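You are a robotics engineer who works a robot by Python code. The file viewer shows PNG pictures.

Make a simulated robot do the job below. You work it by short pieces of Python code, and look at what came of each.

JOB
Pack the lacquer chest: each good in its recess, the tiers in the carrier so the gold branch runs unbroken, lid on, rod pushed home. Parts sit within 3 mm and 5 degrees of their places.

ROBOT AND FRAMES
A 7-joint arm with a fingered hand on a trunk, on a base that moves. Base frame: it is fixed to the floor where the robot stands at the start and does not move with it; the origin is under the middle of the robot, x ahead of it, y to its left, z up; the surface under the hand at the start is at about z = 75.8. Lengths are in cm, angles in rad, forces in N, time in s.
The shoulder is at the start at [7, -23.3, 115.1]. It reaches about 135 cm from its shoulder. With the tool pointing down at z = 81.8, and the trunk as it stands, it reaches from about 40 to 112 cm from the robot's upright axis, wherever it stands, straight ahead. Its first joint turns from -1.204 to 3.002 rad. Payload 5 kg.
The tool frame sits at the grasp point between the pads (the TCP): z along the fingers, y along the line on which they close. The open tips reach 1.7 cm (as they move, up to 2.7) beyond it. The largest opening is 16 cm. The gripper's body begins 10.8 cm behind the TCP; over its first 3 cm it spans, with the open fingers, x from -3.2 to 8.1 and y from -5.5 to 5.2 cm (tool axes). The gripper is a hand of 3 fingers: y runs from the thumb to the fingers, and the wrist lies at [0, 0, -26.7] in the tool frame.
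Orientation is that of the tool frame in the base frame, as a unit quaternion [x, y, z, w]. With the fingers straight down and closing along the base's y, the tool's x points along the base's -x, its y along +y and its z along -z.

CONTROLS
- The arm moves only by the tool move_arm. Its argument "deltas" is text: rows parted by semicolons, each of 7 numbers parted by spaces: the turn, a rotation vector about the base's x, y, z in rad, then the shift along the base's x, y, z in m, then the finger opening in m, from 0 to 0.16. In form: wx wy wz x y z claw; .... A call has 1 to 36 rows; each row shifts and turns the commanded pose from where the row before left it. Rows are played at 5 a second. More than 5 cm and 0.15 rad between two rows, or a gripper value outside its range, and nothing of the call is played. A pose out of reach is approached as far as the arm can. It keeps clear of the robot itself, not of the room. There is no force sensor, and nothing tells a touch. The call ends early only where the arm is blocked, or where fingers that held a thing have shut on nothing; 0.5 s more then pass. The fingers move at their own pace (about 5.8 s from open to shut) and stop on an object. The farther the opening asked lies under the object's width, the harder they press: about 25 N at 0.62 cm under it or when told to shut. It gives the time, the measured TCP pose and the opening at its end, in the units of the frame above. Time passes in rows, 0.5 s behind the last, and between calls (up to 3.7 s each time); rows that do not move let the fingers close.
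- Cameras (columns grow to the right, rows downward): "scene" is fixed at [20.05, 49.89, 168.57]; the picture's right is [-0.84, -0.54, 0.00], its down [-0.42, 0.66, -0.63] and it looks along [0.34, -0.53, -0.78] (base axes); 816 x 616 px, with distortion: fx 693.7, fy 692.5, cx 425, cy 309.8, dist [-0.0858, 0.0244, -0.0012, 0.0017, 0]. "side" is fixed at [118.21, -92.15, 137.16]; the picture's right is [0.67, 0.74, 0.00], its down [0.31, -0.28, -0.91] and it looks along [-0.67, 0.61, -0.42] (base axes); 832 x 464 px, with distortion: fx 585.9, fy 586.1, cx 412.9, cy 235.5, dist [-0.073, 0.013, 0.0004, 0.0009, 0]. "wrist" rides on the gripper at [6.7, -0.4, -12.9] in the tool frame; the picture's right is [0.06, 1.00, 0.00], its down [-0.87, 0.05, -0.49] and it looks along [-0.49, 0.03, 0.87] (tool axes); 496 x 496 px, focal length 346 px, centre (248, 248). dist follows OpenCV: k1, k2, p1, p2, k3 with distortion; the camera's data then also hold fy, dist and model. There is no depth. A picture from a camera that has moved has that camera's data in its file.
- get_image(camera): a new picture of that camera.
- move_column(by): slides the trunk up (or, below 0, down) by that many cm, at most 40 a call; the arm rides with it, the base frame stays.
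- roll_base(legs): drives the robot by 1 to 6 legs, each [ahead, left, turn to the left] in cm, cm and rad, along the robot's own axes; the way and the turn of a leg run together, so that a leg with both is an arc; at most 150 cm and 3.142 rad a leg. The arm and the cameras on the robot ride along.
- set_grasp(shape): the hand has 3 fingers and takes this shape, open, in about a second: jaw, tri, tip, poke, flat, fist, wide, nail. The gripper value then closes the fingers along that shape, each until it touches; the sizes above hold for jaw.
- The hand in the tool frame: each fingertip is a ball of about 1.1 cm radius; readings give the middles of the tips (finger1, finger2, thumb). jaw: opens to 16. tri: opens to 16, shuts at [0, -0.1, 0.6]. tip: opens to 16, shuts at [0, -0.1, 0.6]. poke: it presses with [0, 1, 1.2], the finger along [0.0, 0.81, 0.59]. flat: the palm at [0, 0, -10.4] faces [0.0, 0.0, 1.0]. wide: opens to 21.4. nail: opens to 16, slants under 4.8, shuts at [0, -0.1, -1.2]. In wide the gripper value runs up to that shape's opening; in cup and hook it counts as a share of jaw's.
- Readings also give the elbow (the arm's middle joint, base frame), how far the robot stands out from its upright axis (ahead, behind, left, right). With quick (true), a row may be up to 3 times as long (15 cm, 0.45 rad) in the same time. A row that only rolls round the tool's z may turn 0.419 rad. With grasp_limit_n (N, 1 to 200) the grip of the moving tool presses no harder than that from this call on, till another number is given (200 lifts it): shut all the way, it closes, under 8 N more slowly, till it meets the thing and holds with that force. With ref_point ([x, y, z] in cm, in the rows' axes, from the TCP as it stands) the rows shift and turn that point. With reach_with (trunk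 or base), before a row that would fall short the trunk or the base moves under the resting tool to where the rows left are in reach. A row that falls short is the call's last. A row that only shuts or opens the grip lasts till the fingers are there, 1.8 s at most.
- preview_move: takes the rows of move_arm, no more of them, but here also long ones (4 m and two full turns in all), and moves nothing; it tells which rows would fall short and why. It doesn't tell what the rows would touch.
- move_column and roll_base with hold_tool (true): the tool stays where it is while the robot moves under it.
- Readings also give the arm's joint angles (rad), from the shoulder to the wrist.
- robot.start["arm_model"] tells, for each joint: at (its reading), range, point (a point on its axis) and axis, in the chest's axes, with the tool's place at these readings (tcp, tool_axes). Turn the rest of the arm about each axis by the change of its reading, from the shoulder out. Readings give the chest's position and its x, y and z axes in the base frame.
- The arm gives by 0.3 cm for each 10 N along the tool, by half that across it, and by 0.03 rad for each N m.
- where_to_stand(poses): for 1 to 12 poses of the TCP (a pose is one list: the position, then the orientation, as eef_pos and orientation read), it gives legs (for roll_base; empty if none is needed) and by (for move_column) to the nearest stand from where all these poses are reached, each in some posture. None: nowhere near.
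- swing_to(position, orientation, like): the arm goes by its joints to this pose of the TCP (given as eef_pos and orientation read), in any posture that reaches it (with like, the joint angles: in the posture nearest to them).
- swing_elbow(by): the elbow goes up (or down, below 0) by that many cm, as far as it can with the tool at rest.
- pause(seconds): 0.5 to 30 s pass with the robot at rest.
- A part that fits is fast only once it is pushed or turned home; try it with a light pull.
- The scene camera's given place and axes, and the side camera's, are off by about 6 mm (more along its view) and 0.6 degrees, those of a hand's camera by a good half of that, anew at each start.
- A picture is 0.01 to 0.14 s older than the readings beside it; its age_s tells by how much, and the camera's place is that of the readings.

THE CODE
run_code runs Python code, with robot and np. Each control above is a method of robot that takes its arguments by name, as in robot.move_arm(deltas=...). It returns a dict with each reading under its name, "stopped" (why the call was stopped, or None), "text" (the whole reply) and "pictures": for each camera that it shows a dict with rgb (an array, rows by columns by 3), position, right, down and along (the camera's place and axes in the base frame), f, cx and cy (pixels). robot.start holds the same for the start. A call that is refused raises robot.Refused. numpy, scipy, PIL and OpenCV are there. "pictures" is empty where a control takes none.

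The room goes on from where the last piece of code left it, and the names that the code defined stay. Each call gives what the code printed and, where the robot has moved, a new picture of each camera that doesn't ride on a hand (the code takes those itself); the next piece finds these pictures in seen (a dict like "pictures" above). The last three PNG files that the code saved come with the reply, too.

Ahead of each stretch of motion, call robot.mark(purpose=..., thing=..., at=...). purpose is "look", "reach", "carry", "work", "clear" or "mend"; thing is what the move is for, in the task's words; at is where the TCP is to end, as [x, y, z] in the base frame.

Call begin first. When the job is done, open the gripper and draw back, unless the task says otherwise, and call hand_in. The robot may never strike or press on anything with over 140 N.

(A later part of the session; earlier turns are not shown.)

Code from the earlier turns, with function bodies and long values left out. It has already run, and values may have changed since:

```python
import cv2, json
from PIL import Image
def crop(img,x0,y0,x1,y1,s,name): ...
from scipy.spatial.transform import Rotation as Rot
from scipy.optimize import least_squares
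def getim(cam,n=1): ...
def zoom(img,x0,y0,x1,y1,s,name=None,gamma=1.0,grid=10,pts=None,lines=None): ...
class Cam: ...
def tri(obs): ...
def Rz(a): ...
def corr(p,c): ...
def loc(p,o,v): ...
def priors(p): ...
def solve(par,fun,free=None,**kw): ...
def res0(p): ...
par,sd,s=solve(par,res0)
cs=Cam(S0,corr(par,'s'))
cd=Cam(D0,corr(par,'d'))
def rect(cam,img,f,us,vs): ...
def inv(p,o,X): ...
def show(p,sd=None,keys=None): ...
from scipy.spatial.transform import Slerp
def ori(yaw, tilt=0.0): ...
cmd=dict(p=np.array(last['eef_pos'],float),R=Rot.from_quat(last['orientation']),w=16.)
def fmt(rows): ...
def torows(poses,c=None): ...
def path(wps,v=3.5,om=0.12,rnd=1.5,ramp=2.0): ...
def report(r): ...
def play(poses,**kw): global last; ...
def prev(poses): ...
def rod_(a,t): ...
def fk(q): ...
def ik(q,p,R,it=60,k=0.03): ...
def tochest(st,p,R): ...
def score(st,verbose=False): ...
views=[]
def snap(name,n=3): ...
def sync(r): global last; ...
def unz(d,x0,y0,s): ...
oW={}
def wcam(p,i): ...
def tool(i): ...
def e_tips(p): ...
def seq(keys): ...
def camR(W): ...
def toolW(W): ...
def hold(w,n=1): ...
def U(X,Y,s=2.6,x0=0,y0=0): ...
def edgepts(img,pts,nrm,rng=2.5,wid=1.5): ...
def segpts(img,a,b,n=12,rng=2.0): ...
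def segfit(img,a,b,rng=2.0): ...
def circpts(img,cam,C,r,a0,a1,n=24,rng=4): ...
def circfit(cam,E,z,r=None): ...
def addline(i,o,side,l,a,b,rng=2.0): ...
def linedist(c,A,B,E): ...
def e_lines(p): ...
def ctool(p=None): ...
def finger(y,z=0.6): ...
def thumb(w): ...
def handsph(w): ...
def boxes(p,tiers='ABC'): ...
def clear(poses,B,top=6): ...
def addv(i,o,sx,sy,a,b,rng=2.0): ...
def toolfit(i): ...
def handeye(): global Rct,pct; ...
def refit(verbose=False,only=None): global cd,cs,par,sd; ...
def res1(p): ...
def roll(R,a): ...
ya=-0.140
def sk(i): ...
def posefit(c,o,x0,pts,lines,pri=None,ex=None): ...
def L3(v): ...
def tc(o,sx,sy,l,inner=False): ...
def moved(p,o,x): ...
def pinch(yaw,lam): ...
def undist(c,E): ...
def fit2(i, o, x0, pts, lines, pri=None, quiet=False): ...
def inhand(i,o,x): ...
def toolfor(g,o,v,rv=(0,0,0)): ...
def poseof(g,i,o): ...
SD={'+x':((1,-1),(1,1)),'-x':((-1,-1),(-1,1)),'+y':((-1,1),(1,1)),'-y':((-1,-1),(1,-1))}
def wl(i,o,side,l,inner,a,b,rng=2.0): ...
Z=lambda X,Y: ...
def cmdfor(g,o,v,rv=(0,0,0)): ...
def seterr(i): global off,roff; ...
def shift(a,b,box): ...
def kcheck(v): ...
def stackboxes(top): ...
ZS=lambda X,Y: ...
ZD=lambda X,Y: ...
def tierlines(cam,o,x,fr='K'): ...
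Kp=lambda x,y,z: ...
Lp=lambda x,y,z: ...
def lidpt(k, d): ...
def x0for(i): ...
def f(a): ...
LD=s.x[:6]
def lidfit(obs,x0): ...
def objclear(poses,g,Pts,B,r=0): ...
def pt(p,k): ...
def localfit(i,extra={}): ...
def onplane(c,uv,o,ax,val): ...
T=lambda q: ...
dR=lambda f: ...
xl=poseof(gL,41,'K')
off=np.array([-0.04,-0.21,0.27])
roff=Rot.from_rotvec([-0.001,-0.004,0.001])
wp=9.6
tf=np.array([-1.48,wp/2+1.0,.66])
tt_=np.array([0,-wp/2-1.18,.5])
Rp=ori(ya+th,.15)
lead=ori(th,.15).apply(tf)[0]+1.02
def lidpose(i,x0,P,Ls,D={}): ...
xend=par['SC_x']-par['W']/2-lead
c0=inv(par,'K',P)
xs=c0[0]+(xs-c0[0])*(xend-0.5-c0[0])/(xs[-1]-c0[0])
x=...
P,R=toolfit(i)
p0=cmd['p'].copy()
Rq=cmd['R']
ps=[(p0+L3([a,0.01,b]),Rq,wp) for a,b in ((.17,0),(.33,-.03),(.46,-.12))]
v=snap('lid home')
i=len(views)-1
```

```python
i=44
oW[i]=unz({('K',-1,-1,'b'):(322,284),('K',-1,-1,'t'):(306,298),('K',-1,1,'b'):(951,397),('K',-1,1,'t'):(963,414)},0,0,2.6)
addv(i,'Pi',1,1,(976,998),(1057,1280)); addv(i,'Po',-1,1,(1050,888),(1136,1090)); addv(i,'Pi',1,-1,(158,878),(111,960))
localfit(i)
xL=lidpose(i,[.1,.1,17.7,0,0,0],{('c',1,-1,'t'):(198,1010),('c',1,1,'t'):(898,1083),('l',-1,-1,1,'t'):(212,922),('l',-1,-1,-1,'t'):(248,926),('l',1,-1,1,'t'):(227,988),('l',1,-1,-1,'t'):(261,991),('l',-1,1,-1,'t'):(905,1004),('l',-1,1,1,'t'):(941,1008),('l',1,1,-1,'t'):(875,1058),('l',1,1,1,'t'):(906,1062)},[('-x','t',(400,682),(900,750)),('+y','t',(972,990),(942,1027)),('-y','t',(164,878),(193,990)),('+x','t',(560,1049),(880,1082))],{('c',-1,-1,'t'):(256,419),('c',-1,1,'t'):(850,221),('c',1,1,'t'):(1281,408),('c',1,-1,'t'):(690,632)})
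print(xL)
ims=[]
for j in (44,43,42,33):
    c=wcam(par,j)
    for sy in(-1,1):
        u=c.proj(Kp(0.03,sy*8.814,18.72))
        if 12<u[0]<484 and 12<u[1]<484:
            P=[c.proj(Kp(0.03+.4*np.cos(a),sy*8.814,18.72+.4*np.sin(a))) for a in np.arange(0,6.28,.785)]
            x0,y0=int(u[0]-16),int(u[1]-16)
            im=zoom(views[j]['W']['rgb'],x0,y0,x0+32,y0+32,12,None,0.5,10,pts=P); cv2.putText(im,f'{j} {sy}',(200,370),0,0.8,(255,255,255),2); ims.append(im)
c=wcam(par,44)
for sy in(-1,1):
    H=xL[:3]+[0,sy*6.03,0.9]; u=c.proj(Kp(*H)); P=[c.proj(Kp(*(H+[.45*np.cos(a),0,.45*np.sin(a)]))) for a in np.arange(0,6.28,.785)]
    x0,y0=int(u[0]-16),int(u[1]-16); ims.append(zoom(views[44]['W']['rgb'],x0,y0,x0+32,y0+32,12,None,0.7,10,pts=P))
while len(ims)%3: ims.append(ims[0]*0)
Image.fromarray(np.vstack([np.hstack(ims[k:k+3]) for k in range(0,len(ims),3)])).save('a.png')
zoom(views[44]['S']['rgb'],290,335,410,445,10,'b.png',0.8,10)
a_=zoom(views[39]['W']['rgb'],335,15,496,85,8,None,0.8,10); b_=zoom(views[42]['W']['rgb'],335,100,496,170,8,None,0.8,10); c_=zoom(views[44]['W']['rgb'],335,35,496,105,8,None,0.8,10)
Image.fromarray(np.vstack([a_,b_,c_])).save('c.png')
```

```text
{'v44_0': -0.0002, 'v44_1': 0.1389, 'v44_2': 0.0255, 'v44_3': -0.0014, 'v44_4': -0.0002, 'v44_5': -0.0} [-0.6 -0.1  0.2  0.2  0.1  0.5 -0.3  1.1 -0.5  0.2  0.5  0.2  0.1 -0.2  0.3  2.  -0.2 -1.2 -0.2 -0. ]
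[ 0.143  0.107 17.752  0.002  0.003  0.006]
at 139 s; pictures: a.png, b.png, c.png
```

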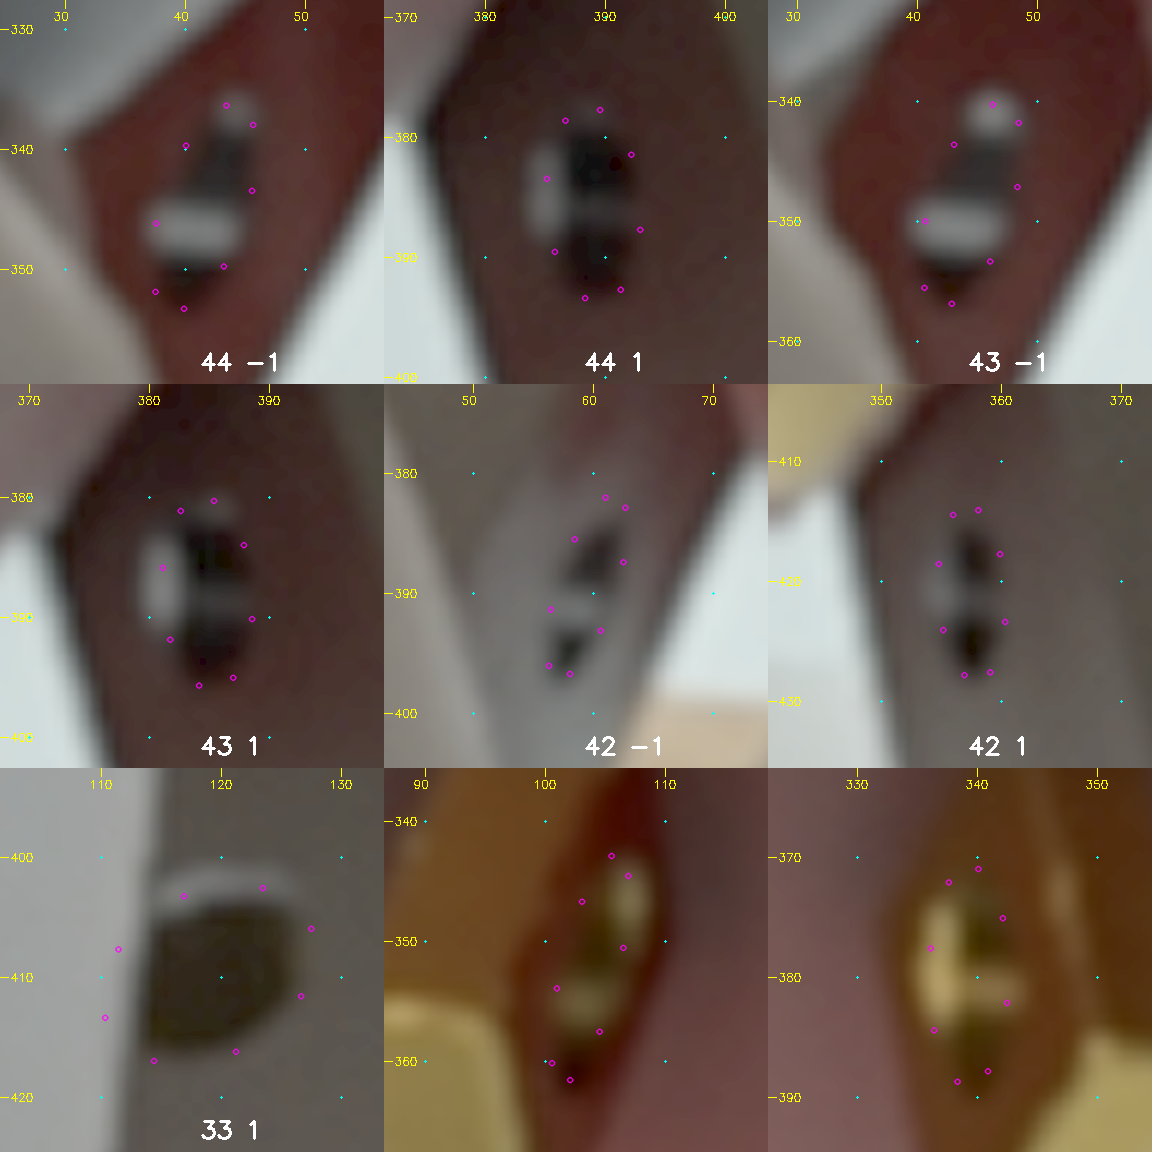

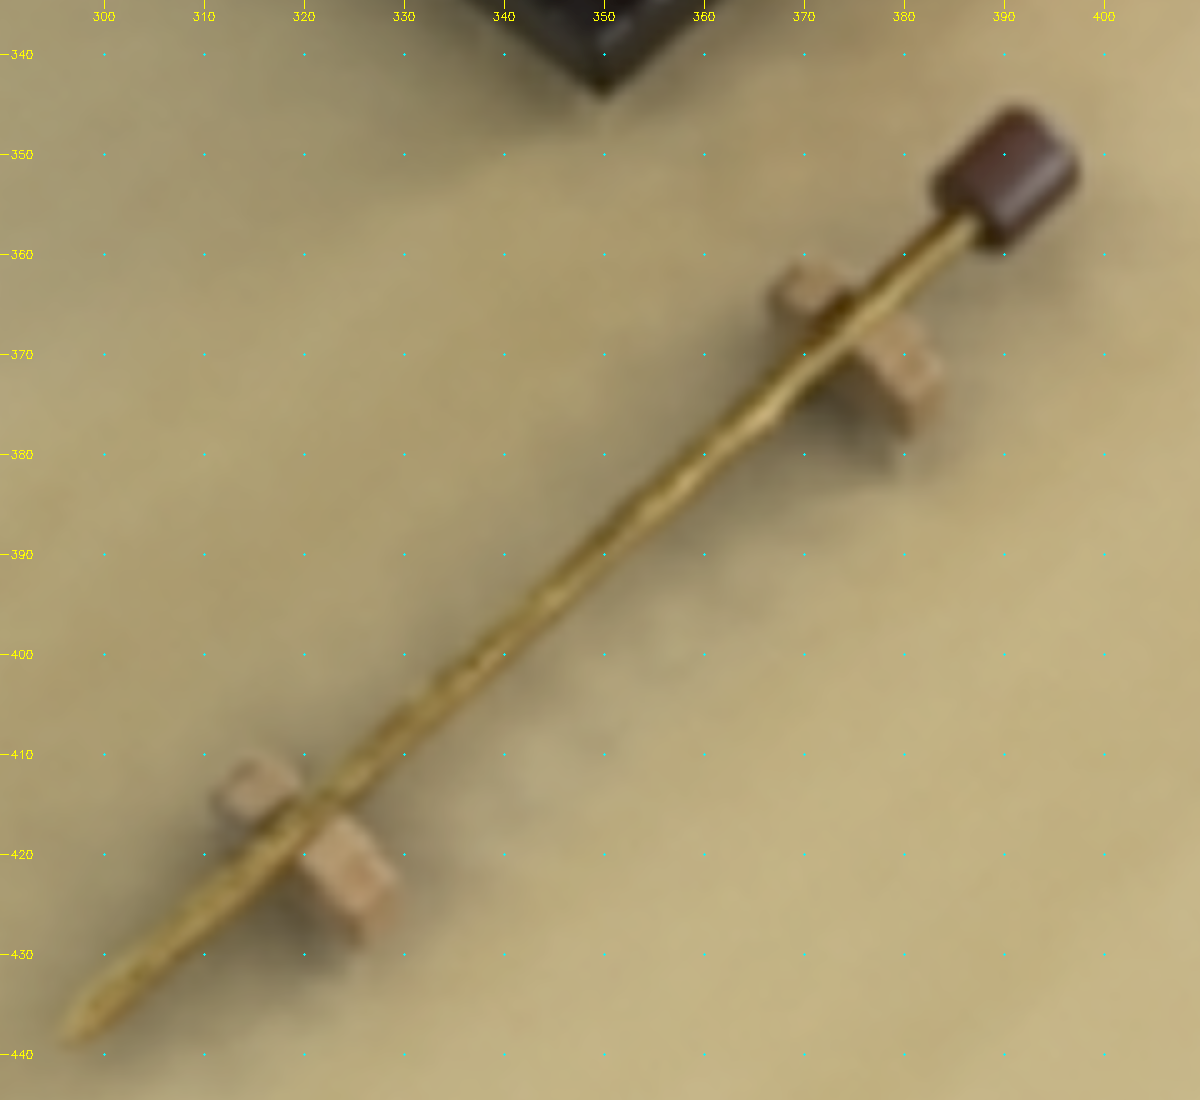

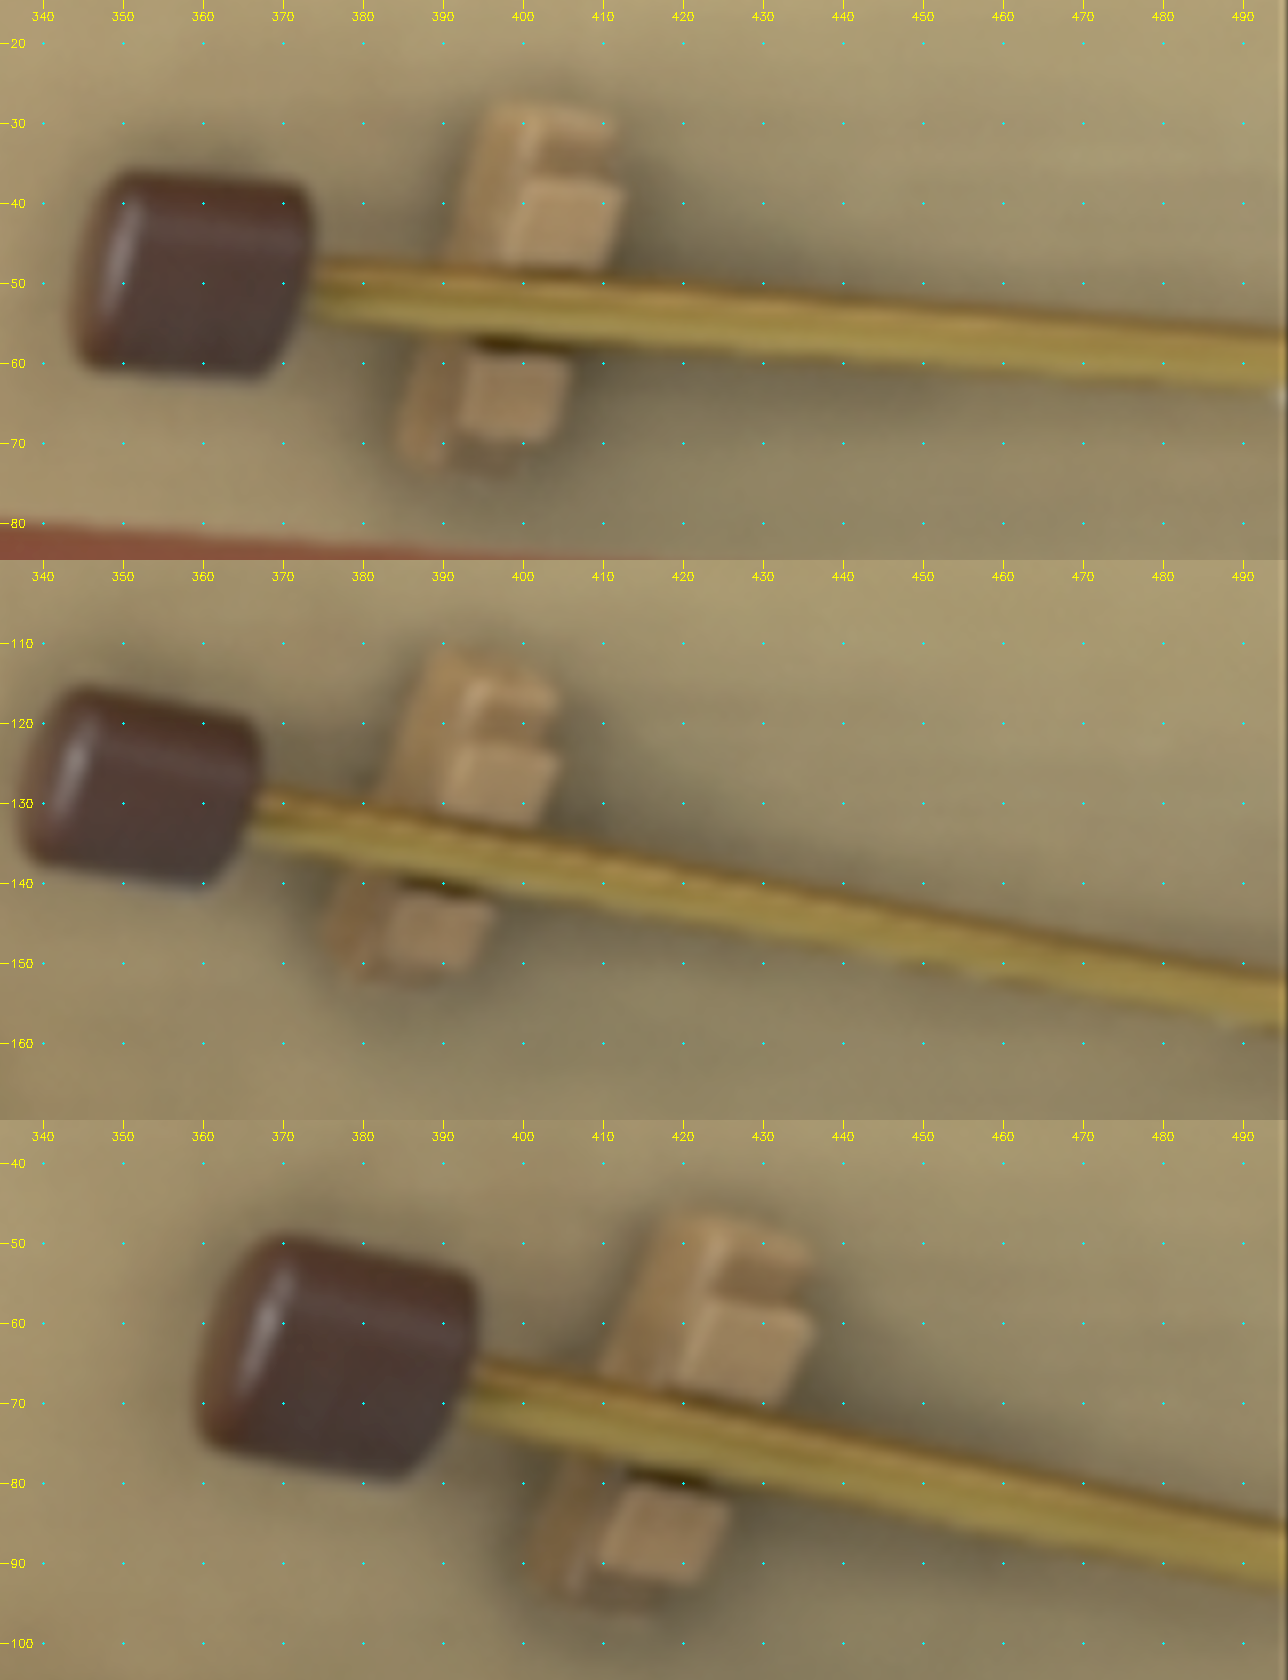

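```python
Z=lambda X,Y,y0,k: U(X,Y-560*k,8,335,y0)
# silhouette edges (view, kind, a, b)
ed=[(39,'k',Z(135,169,15,0),Z(285,181,15,0)),(39,'k',Z(100,374,15,0),Z(255,382,15,0)),(42,'k',Z(95,685,100,1),Z(235,712,100,1)),(42,'k',Z(50,867,100,1),Z(195,890,100,1)),(44,'k',Z(300,1234,35,2),Z(450,1267,35,2)),(44,'k',Z(225,1453,35,2),Z(390,1482,35,2)),
(39,'s',Z(660,280,15,0),Z(1260,322,15,0)),(39,'s',Z(660,350,15,0),Z(1240,388,15,0)),(42,'s',Z(600,846,100,1),Z(1260,967,100,1)),(42,'s',Z(600,910,100,1),Z(1260,1025,100,1)),(44,'s',Z(860,1428,35,2),Z(1260,1512,35,2)),(44,'s',Z(860,1508,35,2),Z(1260,1585,35,2))]
ED=[(wcam(par,j),k,segfit(views[j]['W']['rgb'],a,b,1.5) if k=='k' else np.array([a,b])) for j,k,a,b in ed]
ED+=[(cs,'k',undist(cs,np.array([U(*a,10,290,335),U(*b,10,290,335)]))) for a,b in [((938,172),(1000,112)),((1005,248),(1070,190))]]
cen=[(wcam(par,33),np.array([U(883,915),U(847,1066)])),(wcam(par,32),np.array([U(704,760),U(678,995)])),(cs,undist(cs,np.array([U(920,255,10,290,335),U(120,990,10,290,335)])))]
ends=[(39,-1,Z(72,275,15,0)),(39,1,Z(308,288,15,0)),(42,-1,Z(19,775,100,1)),(42,1,Z(253,812,100,1)),(44,-1,Z(203,1340,35,2)),(44,1,Z(470,1388,35,2))]
def f(a):
    ax=lambda y: Kp(a[0]+a[2]*(y-8),y,a[1]); A,B_=ax(5),ax(28); r=[]
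    for c,k,E in ED:
        d=B_-A; d/=np.linalg.norm(d)
        for e in E:
            ray=c.R@np.array([(e[0]-c.cx)/c.fx,(e[1]-c.cy)/c.fx,1]); n=np.cross(ray,d); n/=np.linalg.norm(n)
            r.append((abs((A-c.pos)@n)-(a[3] if k=='k' else a[4]))/0.04)
    for c,E in cen: r+=list(linedist(c,A,B_,E)/0.5)
    for j,sg,u in ends:
        c=wcam(par,j); y=a[5]+sg*a[6]/2; C=np.array([c.proj(ax(y)+L3([a[3]*np.cos(t),0,a[3]*np.sin(t)])) for t in np.arange(0,6.28,.05)])
        u0=c.proj(ax(y)); d=c.proj(ax(y+sg))-u0; d/=np.linalg.norm(d); n=np.array([-d[1],d[0]])
        m=((C-u0)@d>0); q=C[m][np.abs((C[m]-u)@n).argmin()]; r.append((q-u)@d/0.5)
    return r
s=least_squares(f,[-12.3,1.68,0,.85,.26,8,2.0],loss='soft_l1',diff_step=1e-3,x_scale=[1,1,.05,1,1,1,1]); RD=s.x; print(RD,np.round(s.fun,1))
for c,u in [(cs,U(62,1043,10,290,335)),(wcam(par,33),U(843,1080)),(wcam(par,32),U(676,1010))]: print('tip',onplane(c,u,'K',2,RD[1]))
for u in [Z(520,175,15,0),Z(627,188,15,0),Z(458,435,15,0),Z(553,442,15,0)]: print('sup',onplane(wcam(par,39),u,'K',2,1.95))
for w_ in (1.5,2.6): print(np.round(thumb(w_),2).tolist(),np.round(finger(w_/2+1.03),2).tolist())
# check the thumb knuckle of the model in view 33
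P,R=toolfit(33); kn=thumb(0.0)[1]
C=[P+R.apply([xx,kn[0]+1.5*np.cos(t),kn[1]+1.5*np.sin(t)]) for xx in (1.3,) for t in np.arange(0,6.28,.2)]
zoom(views[33]['W']['rgb'],0,200,250,400,4,'a.png',0.7,0,pts=[wcam(par,33).proj(c) for c in C]);
zoom(views[33]['D']['rgb'],530,170,610,250,10,'b.png',0.7,0,pts=[cd.proj(c) for c in C]);
```

```text
[-12.204   1.567  -0.002   0.844   0.289   7.961   1.871] [ 0.9  0.7 -0.  -0.7  0.7  0.3  0.1 -1.2  0.2  0.   0.7  0.2 -0.1  0.5  0.4 -0.6 -0.3 -0.   0.6 -0.7  0.1 -0.3  0.6 -0.2 -1.   0.1 -1.2 -0.6  0.8 -0.3  1.3
  0.2  0.4  0.1  0.6 -0.6 -0.7  1.   0.1 -0.2]
tip [-12.227  28.29    1.567]
tip [-12.235  28.092   1.567]
tip [-12.213  28.086   1.567]
sup [-13.307  10.801   1.95 ]
sup [-13.269  11.848   1.95 ]
sup [-11.083  10.919   1.95 ]
sup [-11.084  11.882   1.95 ]
[[-3.55, -10.75], [-5.63, -5.17], [-3.2, -1.66], [-1.95, 0.5]] [[3.4, -10.9], [5.33, -4.94], [3.76, -1.14], [1.78, 0.6]]
[[-3.55, -10.75], [-5.94, -5.3], [-3.64, -1.71], [-2.5, 0.5]] [[3.4, -10.9], [5.67, -5.06], [4.26, -1.2], [2.33, 0.6]]
at 139 s; pictures: a.png, b.png
```

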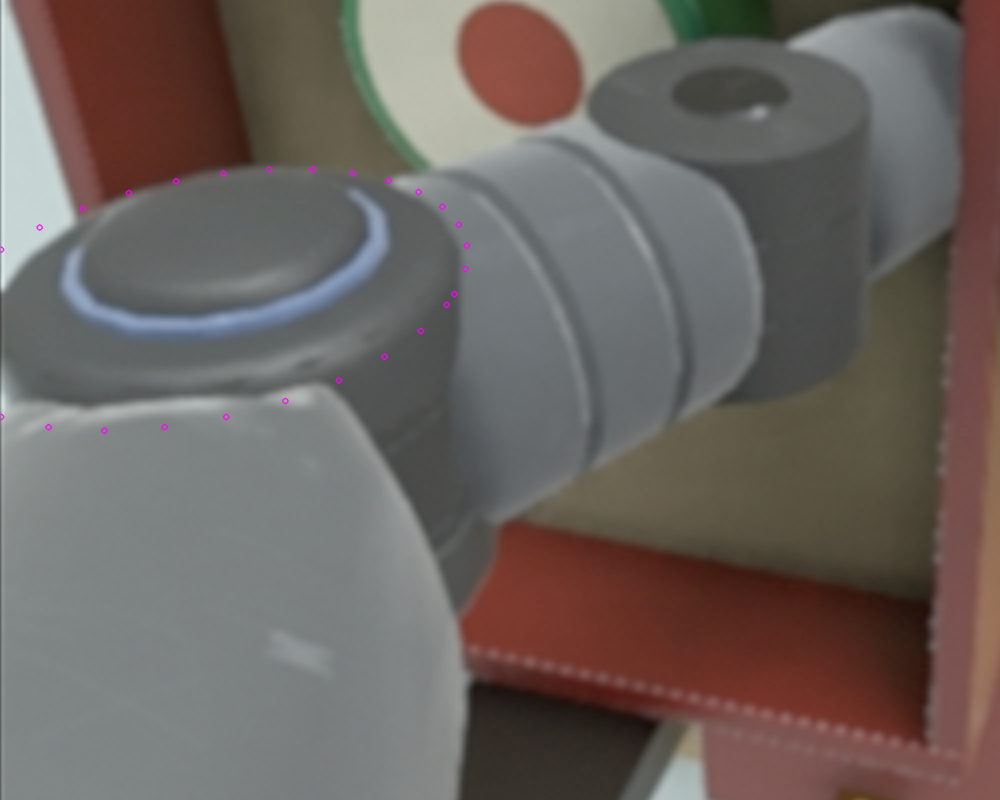

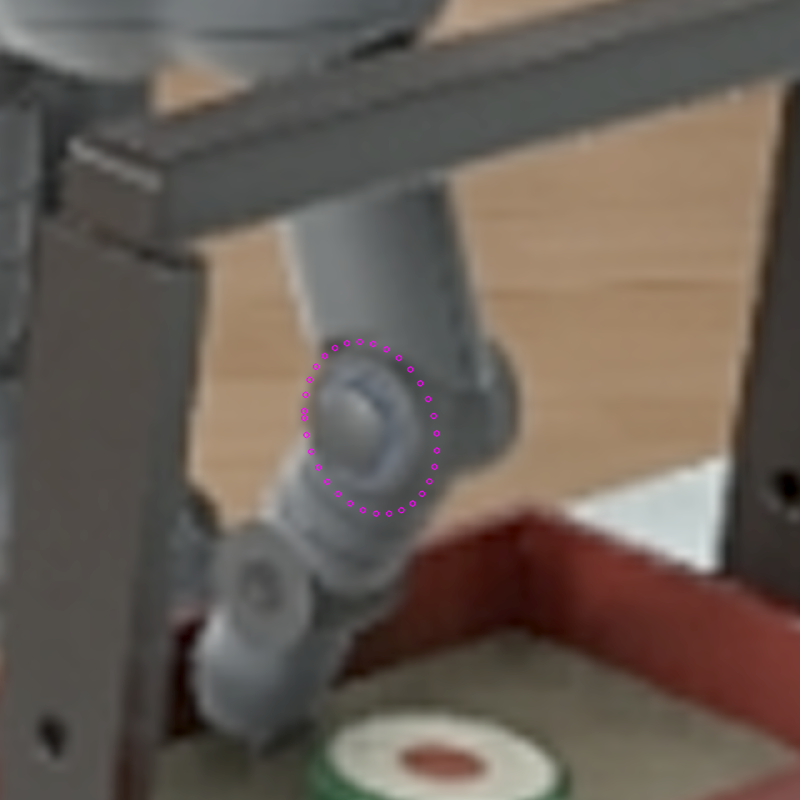

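```python
B=boxes(par,tiers=''); B['stack']=(Kp(0.08,0.1,8.9),ya,np.array([5.5,8.5,8.9]))
for s_ in(-1,1): B[f'lug{s_}']=(Kp(0.14,0.1+s_*6.34,18.65),ya,np.array([1.05,.32,.9]))
B['sup1']=(Kp(-12.2,11.35,1.0),ya,np.array([1.5,.52,1.0])); B['sup2']=(Kp(-12.2,22.9,1.0),ya,np.array([1.5,.52,1.0]))
lam=0.18; Rr=roll(ori(ya+np.pi/2,0.05),-lam); print(Rot.from_rotvec([0,0,-ya]).apply(Rr.as_matrix().T))
knob=Kp(RD[0],RD[5],RD[1])
Pg=knob+np.array([0,0,.12])-Rr.apply([0,0.03,0.55]); zt=Rr.apply([0,0,1])
off=np.array([0.0,-0.18,0.28]); roff=Rot.from_rotvec([0.002,0.0,0.0]); Rrc=roff.inv()*Rr
sl=Slerp([0,1],Rot.concatenate([cmd['R'],Rrc]))
ps=path([(Kp(-10.5,0.6,17.6)-off,sl(0.03),9.2,1.6),(Kp(-14.6,4.5,16.0)-off,sl(0.42),6.6),(Pg-9*zt+L3([-.8,-.3,0])-off,sl(0.85),4.0),(Pg-4.2*zt-off,Rrc,2.9,1.8)],v=3.0,om=0.125)
clear([(a+off,b,c) for a,b,c in ps[2:]],B); prev(ps)
robot.mark(purpose='clear',thing='lid',at=[float(a) for a in ps[3][0]])
play(ps[:4])
robot.mark(purpose='reach',thing='rod',at=[float(a) for a in Pg])
play(ps[4:])
v=snap('over knob'); i=len(views)-1; print(i); kcheck(v)
zoom(v['W']['rgb'],0,0,496,496,2.6,'a.png',0.7,0)
zoom(v['S']['rgb'],280,170,480,450,4.5,'b.png',0.7,0)
zoom(v['D']['rgb'],490,190,640,300,9,'c.png',0.7,0);
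```

```text
[[ 0.    -0.999 -0.05 ]
 [-0.984  0.009 -0.179]
 [ 0.179  0.049 -0.983]]
15 rows [('stack', (1.13, 14, [0.0, -6.0, -5.3])), ('sup1', (3.04, 14, [-1.5, 2.5, 0.6])), ('mat', (4.2, 14, [1.5, 2.5, 0.6])), ('post1', (5.26, 14, [0.0, -6.0, -5.3])), ('Kbase', (5.76, 14, [0.0, -2.6, 0.5])), ('lug-1', (6.77, 0, [0.0, -5.9, 0.2]))]
every row is in reach
fingertips at the last pose, as now bent (base frame): [[51.8, -1.0, 81.7], [52.1, 2.0, 81.9], [63.5, -1.2, 84.0]]
t 140.5 stopped None pos [58.75 -7.05 94.57] err [ 0.101 -0.06   0.421] rot err [-0.005 -0.004 -0.004] w 8.2 
 tips [[1.47, 5.07, 0.59], [-1.43, 5.11, 0.6], [-0.04, -5.3, 0.49]] q [-0.127, 2.054, -0.044, 1.827, -1.175, 0.272, 0.887] elbow [19.74, -32.7, 140.41] base [-33.62, 18.75, 0.606]
t 143.6 stopped None pos [57.66 -0.23 83.52] err [ 0.102 -0.026  0.375] rot err [0.003 0.    0.002] w 2.88 
 tips [[1.45, 2.53, 0.59], [-1.46, 2.6, 0.78], [-0.01, -2.61, 0.52]] q [-0.37, 2.11, -0.042, 1.916, -0.874, 0.157, -0.255] elbow [24.57, -27.61, 140.68] base [-33.62, 18.75, 0.606]
45
carrier shift px (array([-0.03, -0.31]), 0.886) (array([ 0.01, -0.1 ]), 0.998) (array([ 0.27, -0.02]), 0.983) (array([ 0.11, -0.37]), 0.988)
at 144 s; pictures: scene, side, a.png, b.png, c.png
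```

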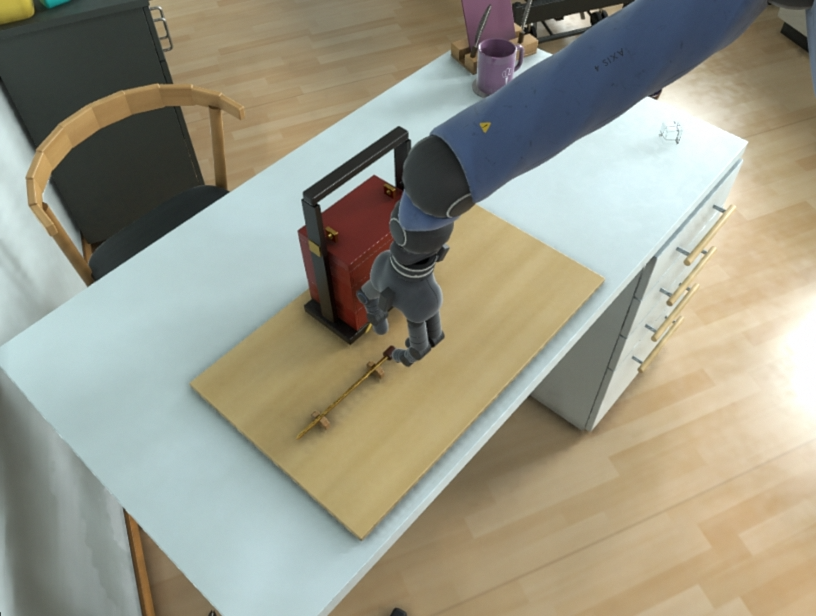

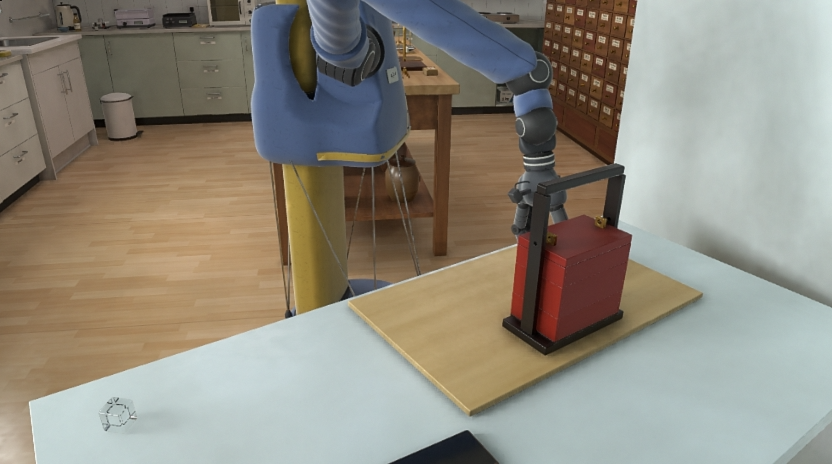

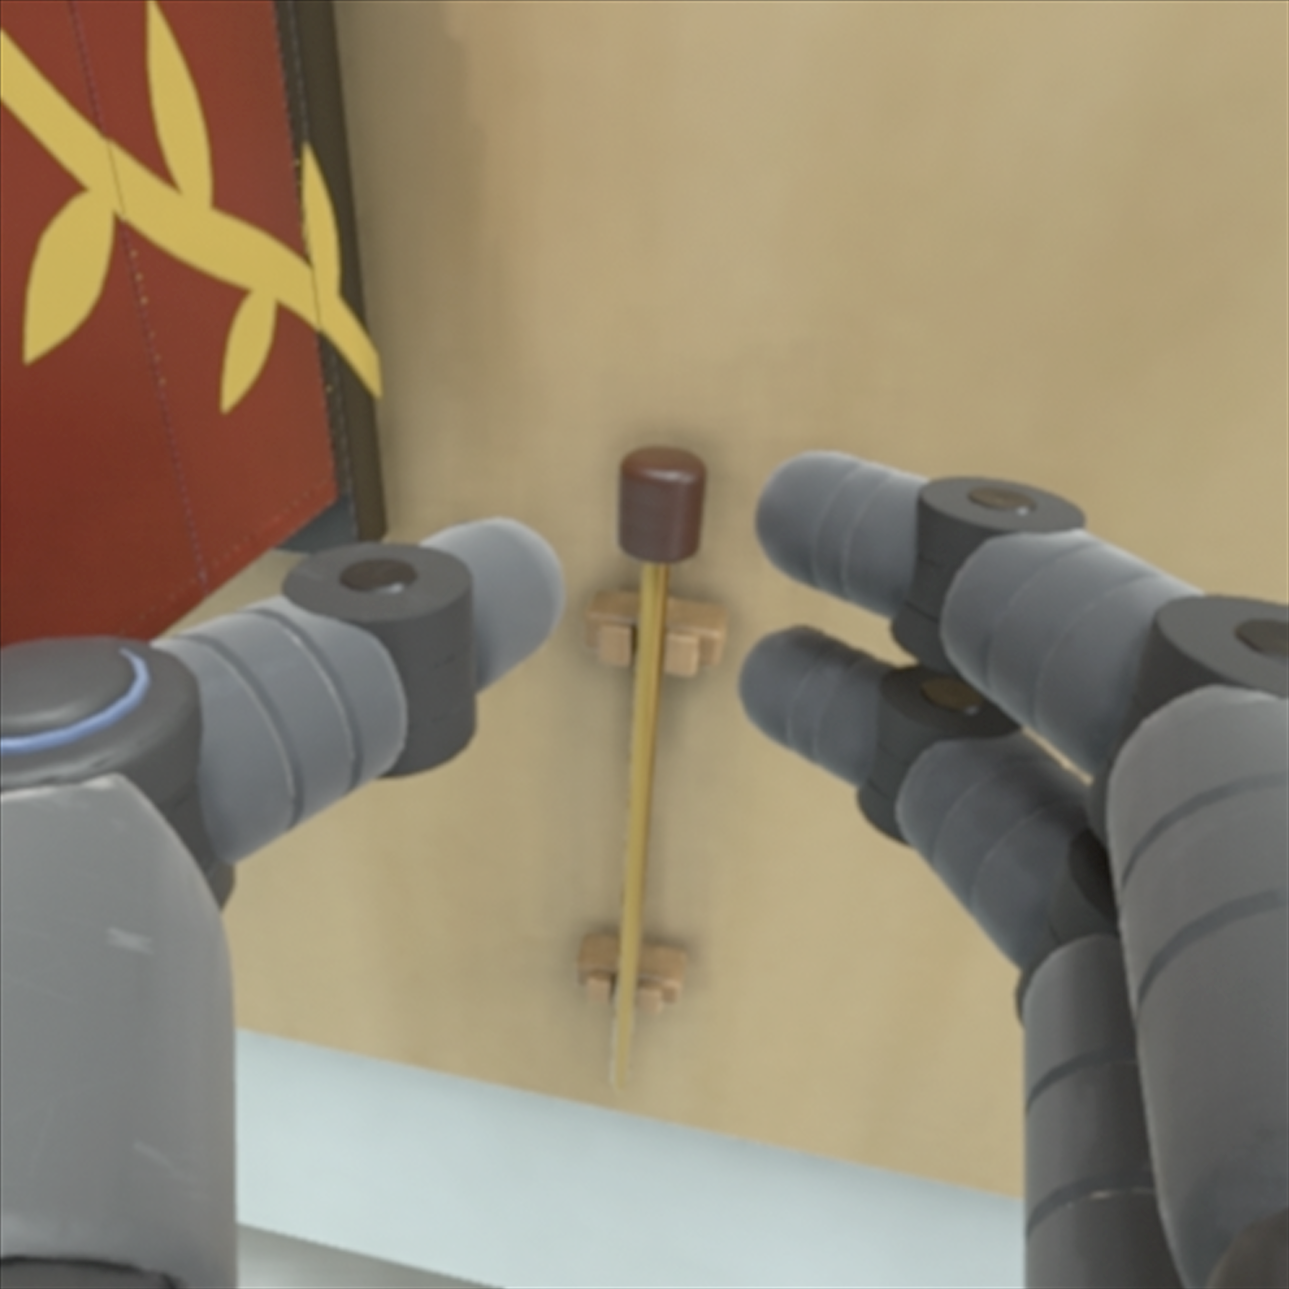

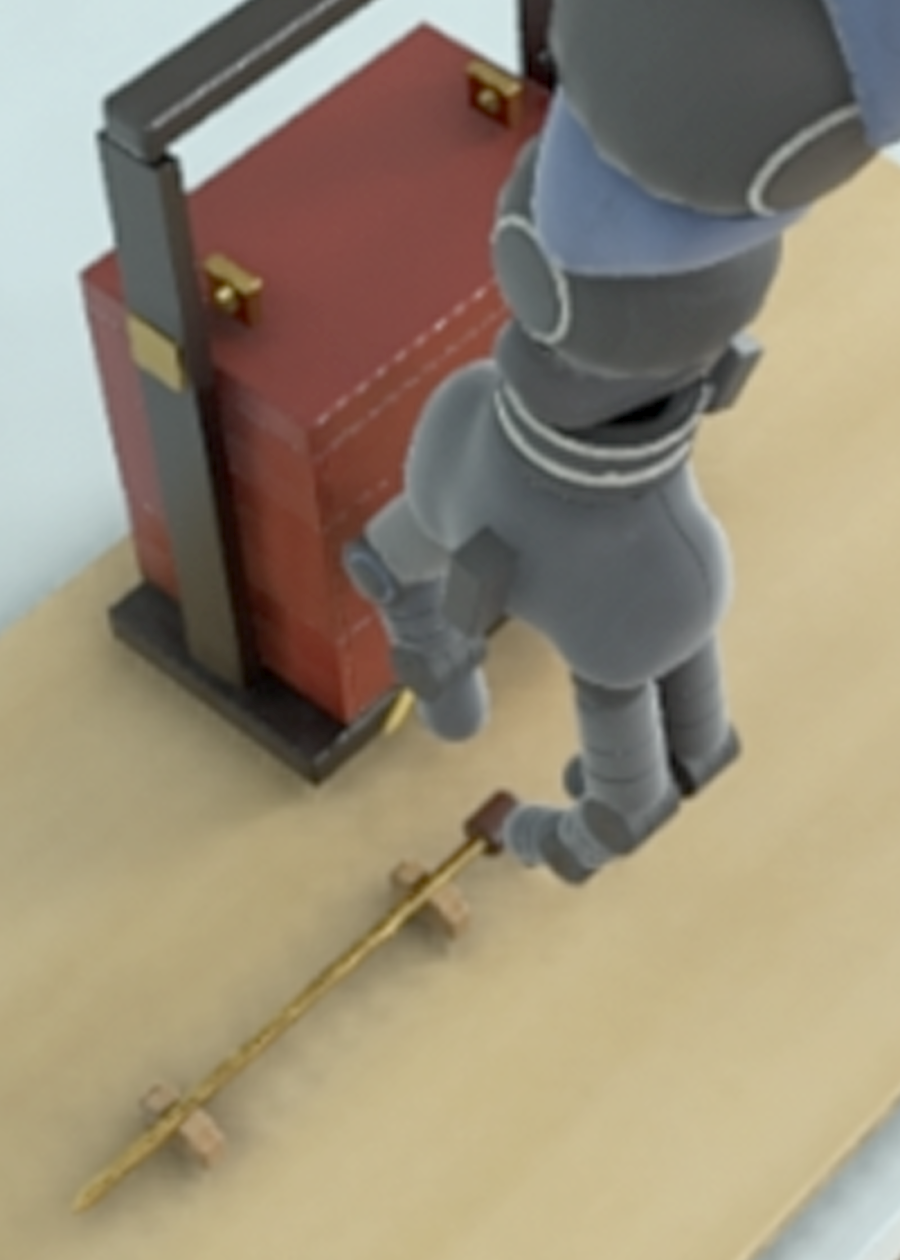

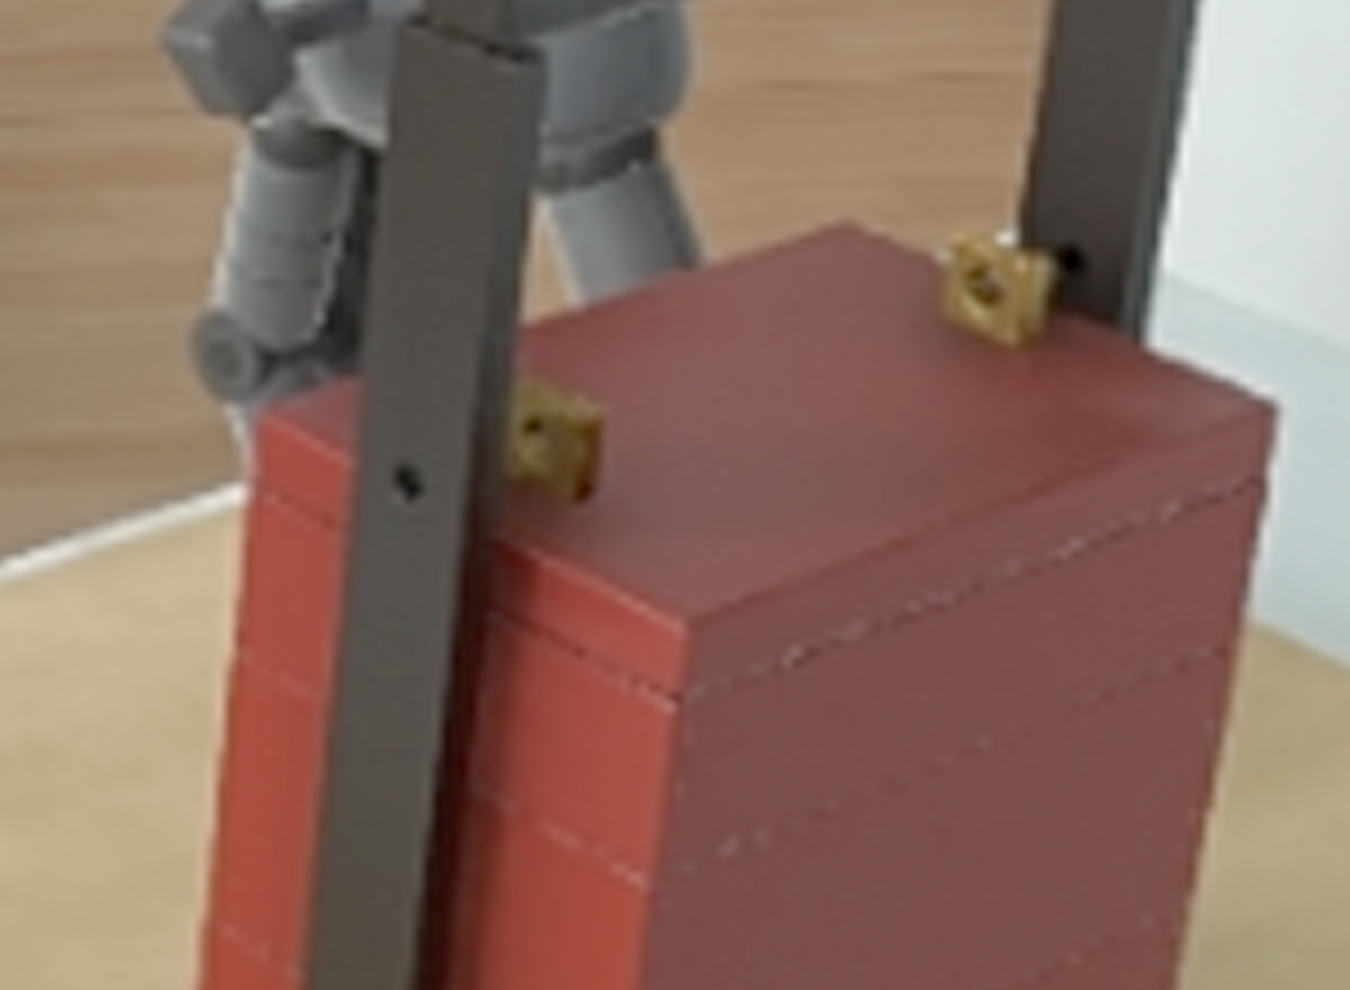

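```python
i=45
oW[i]=unz({('K',-1,1,'b'):(388,532),('S',-1,1,'b'):(337,495)},0,0,2.6)
addline(i,'K','-x','b',(333,10),(365,315)); addline(i,'M','+y','t',(250,1031),(1010,1196))
localfit(i); w=wcam(par,i)
def rodpts(C,d,Lk=2.0,rk=.845,rs=.28,Ls=19.15):
    d=np.array(d)/np.linalg.norm(d); e1=np.cross(d,[0,0,1.]); e1/=np.linalg.norm(e1); e2=np.cross(e1,d)
    P=[C+d*y+r*(e1*np.cos(t)+e2*np.sin(t)) for y,r,st in((-Lk/2,rk,.3),(Lk/2,rk,.3),(8,rs,1.57),(16,rs,1.57)) for t in np.arange(0,6.28,st)]
    return P+[C+d*(Lk/2+Ls)]
RP=rodpts(knob,L3([RD[2],1,0]))
zoom(views[i]['W']['rgb'],210,160,300,270,11,'a.png',0.8,10,pts=[w.proj(p) for p in RP])
zoom(views[i]['W']['rgb'],205,330,285,430,11,'b.png',1.2,10,pts=[w.proj(p) for p in RP]);
seterr(i); print(off,roff.as_rotvec())
```

```text
{'v45_0': 0.0277, 'v45_1': 0.0387, 'v45_2': -0.0541, 'v45_3': -0.0015, 'v45_4': 0.0001, 'v45_5': 0.0002} [-0.2  0.1  1.6 -1.2 -0.2 -0.1  0.8  0.6  0.7  0.6 -1.3 -1.3  0.1  0.2]
[-0.021 -0.143  0.484] [0.003 0.002 0.002]
at 144 s; pictures: a.png, b.png
```

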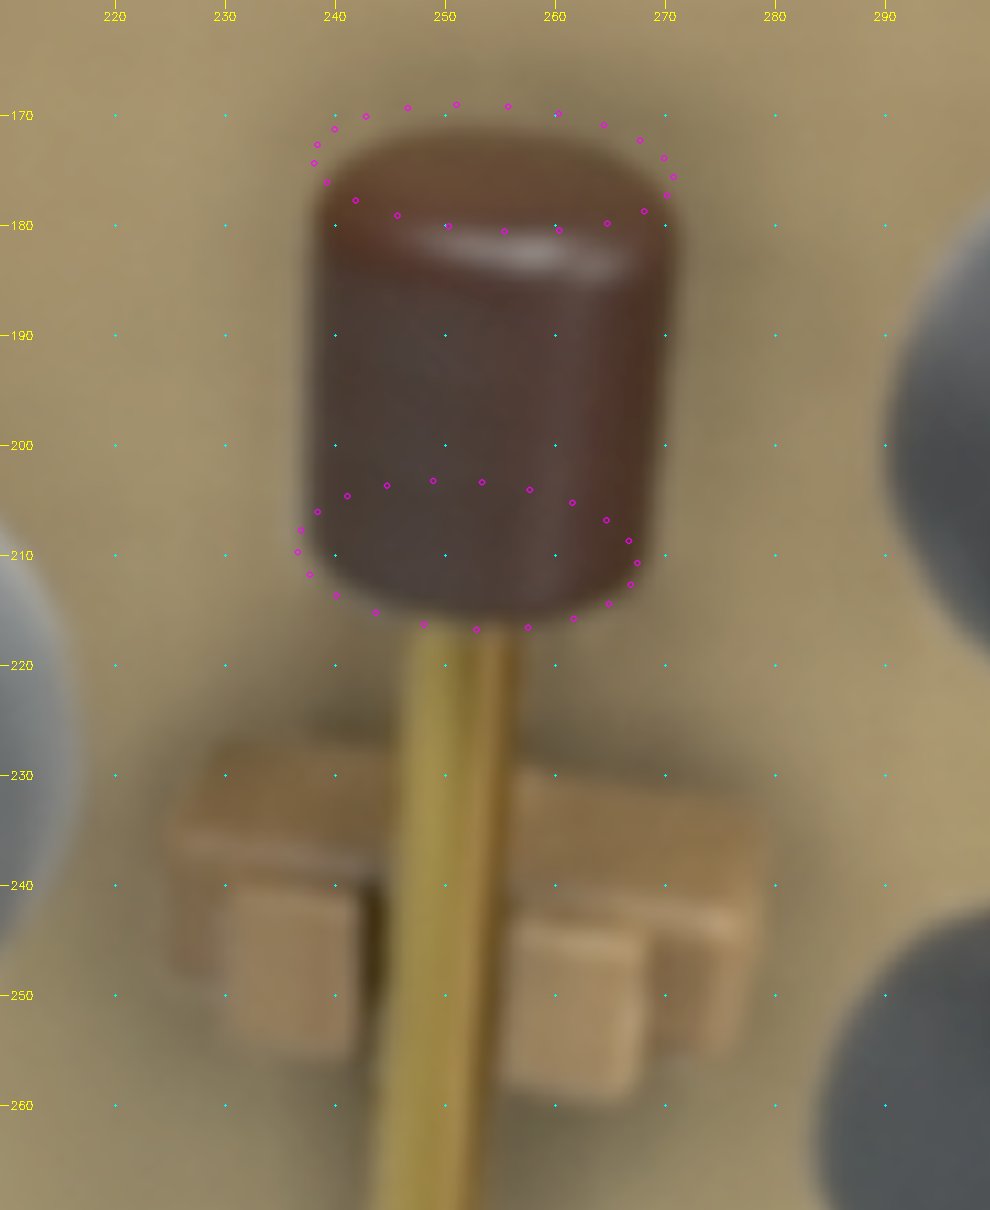

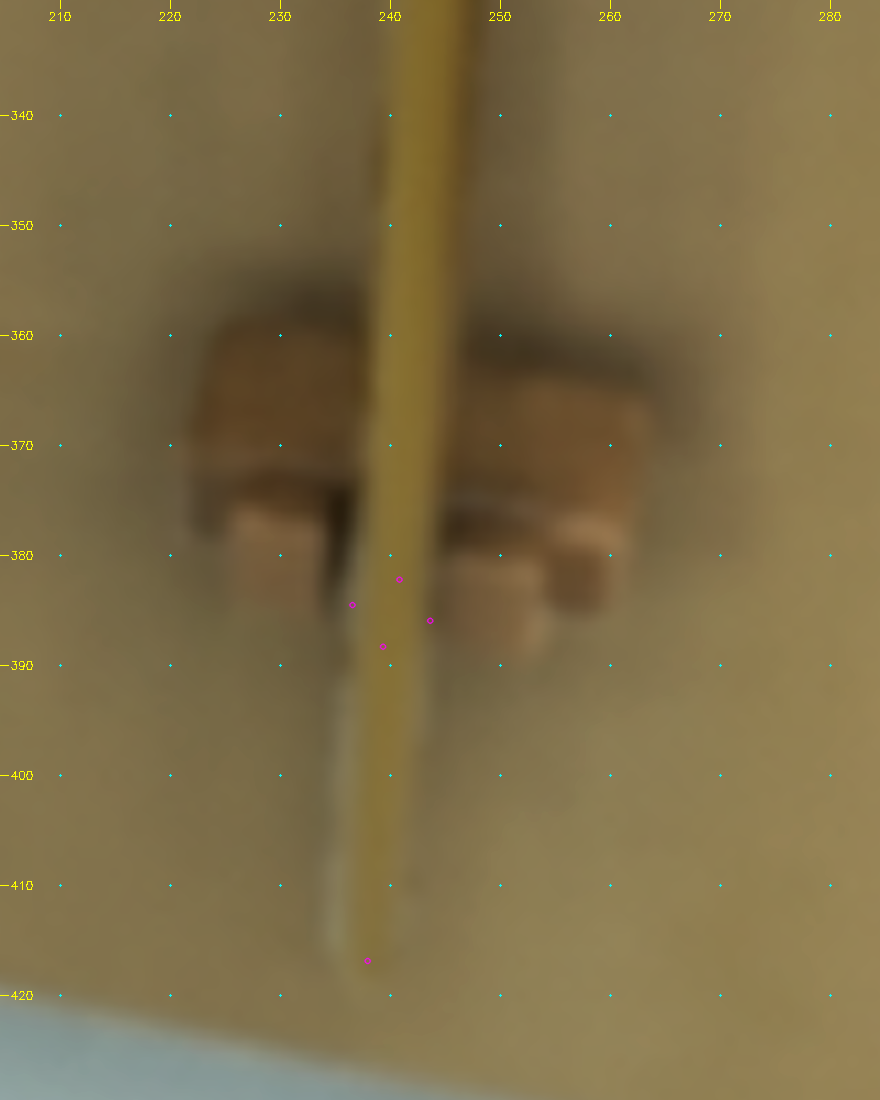

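```python
knob=Kp(RD[0]-0.025,RD[5]+0.04,RD[1]+0.02)
Pg=knob+np.array([0,0,.10])-Rr.apply([0,0.03,0.55]); off[2]=0.42
ps=path([(Pg-off,roff.inv()*Rr,2.4)],v=1.2)
clear([(a+off,b,c) for a,b,c in ps],B)
play(ps)
v=snap('astride knob'); i=len(views)-1; print(i); kcheck(v)
for k,k0 in zip(sk(i),sk(45)): par[k]=par[k0]*0.5
w=wcam(par,i); RP=rodpts(knob,L3([RD[2],1,0]))
zoom(v['W']['rgb'],0,0,496,496,2.6,'a.png',0.7,0)
zoom(v['W']['rgb'],170,150,340,300,7,'b.png',0.8,10,pts=[w.proj(p) for p in RP])
zoom(v['S']['rgb'],340,280,460,400,9,'c.png',0.7,0);
P,R=toolfit(i); print(R.inv().apply(knob-P))
```

```text
7 rows [('mat', (0.12, 6, [1.5, 2.2, 0.6])), ('sup1', (0.42, 6, [-1.5, 2.2, 0.6])), ('stack', (0.55, 6, [0.0, -5.9, -5.3])), ('Kbase', (3.28, 6, [0.0, -2.7, -0.1])), ('post1', (4.64, 6, [0.0, -5.9, -5.3])), ('lug1', (7.27, 0, [0.0, -6.0, -5.3]))]
t 145.3 stopped None pos [58.34 -0.32 79.31] err [ 0.007 -0.221  0.432] rot err [0.006 0.003 0.002] w 2.33 
 tips [[1.44, 2.19, 0.52], [-1.47, 2.31, 0.65], [-0.03, -2.46, 0.5]] q [-0.466, 2.091, -0.014, 1.888, -0.829, 0.119, -0.262] elbow [26.55, -27.03, 138.3] base [-33.62, 18.75, 0.606]
46
carrier shift px (array([-0.  , -0.31]), 0.886) (array([ 0.01, -0.1 ]), 0.998) (array([ 0.28, -0.02]), 0.983) (array([ 0.1 , -0.38]), 0.988)
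[-0.104  0.13   0.528]
at 145 s; pictures: scene, side, a.png, b.png, c.png
```

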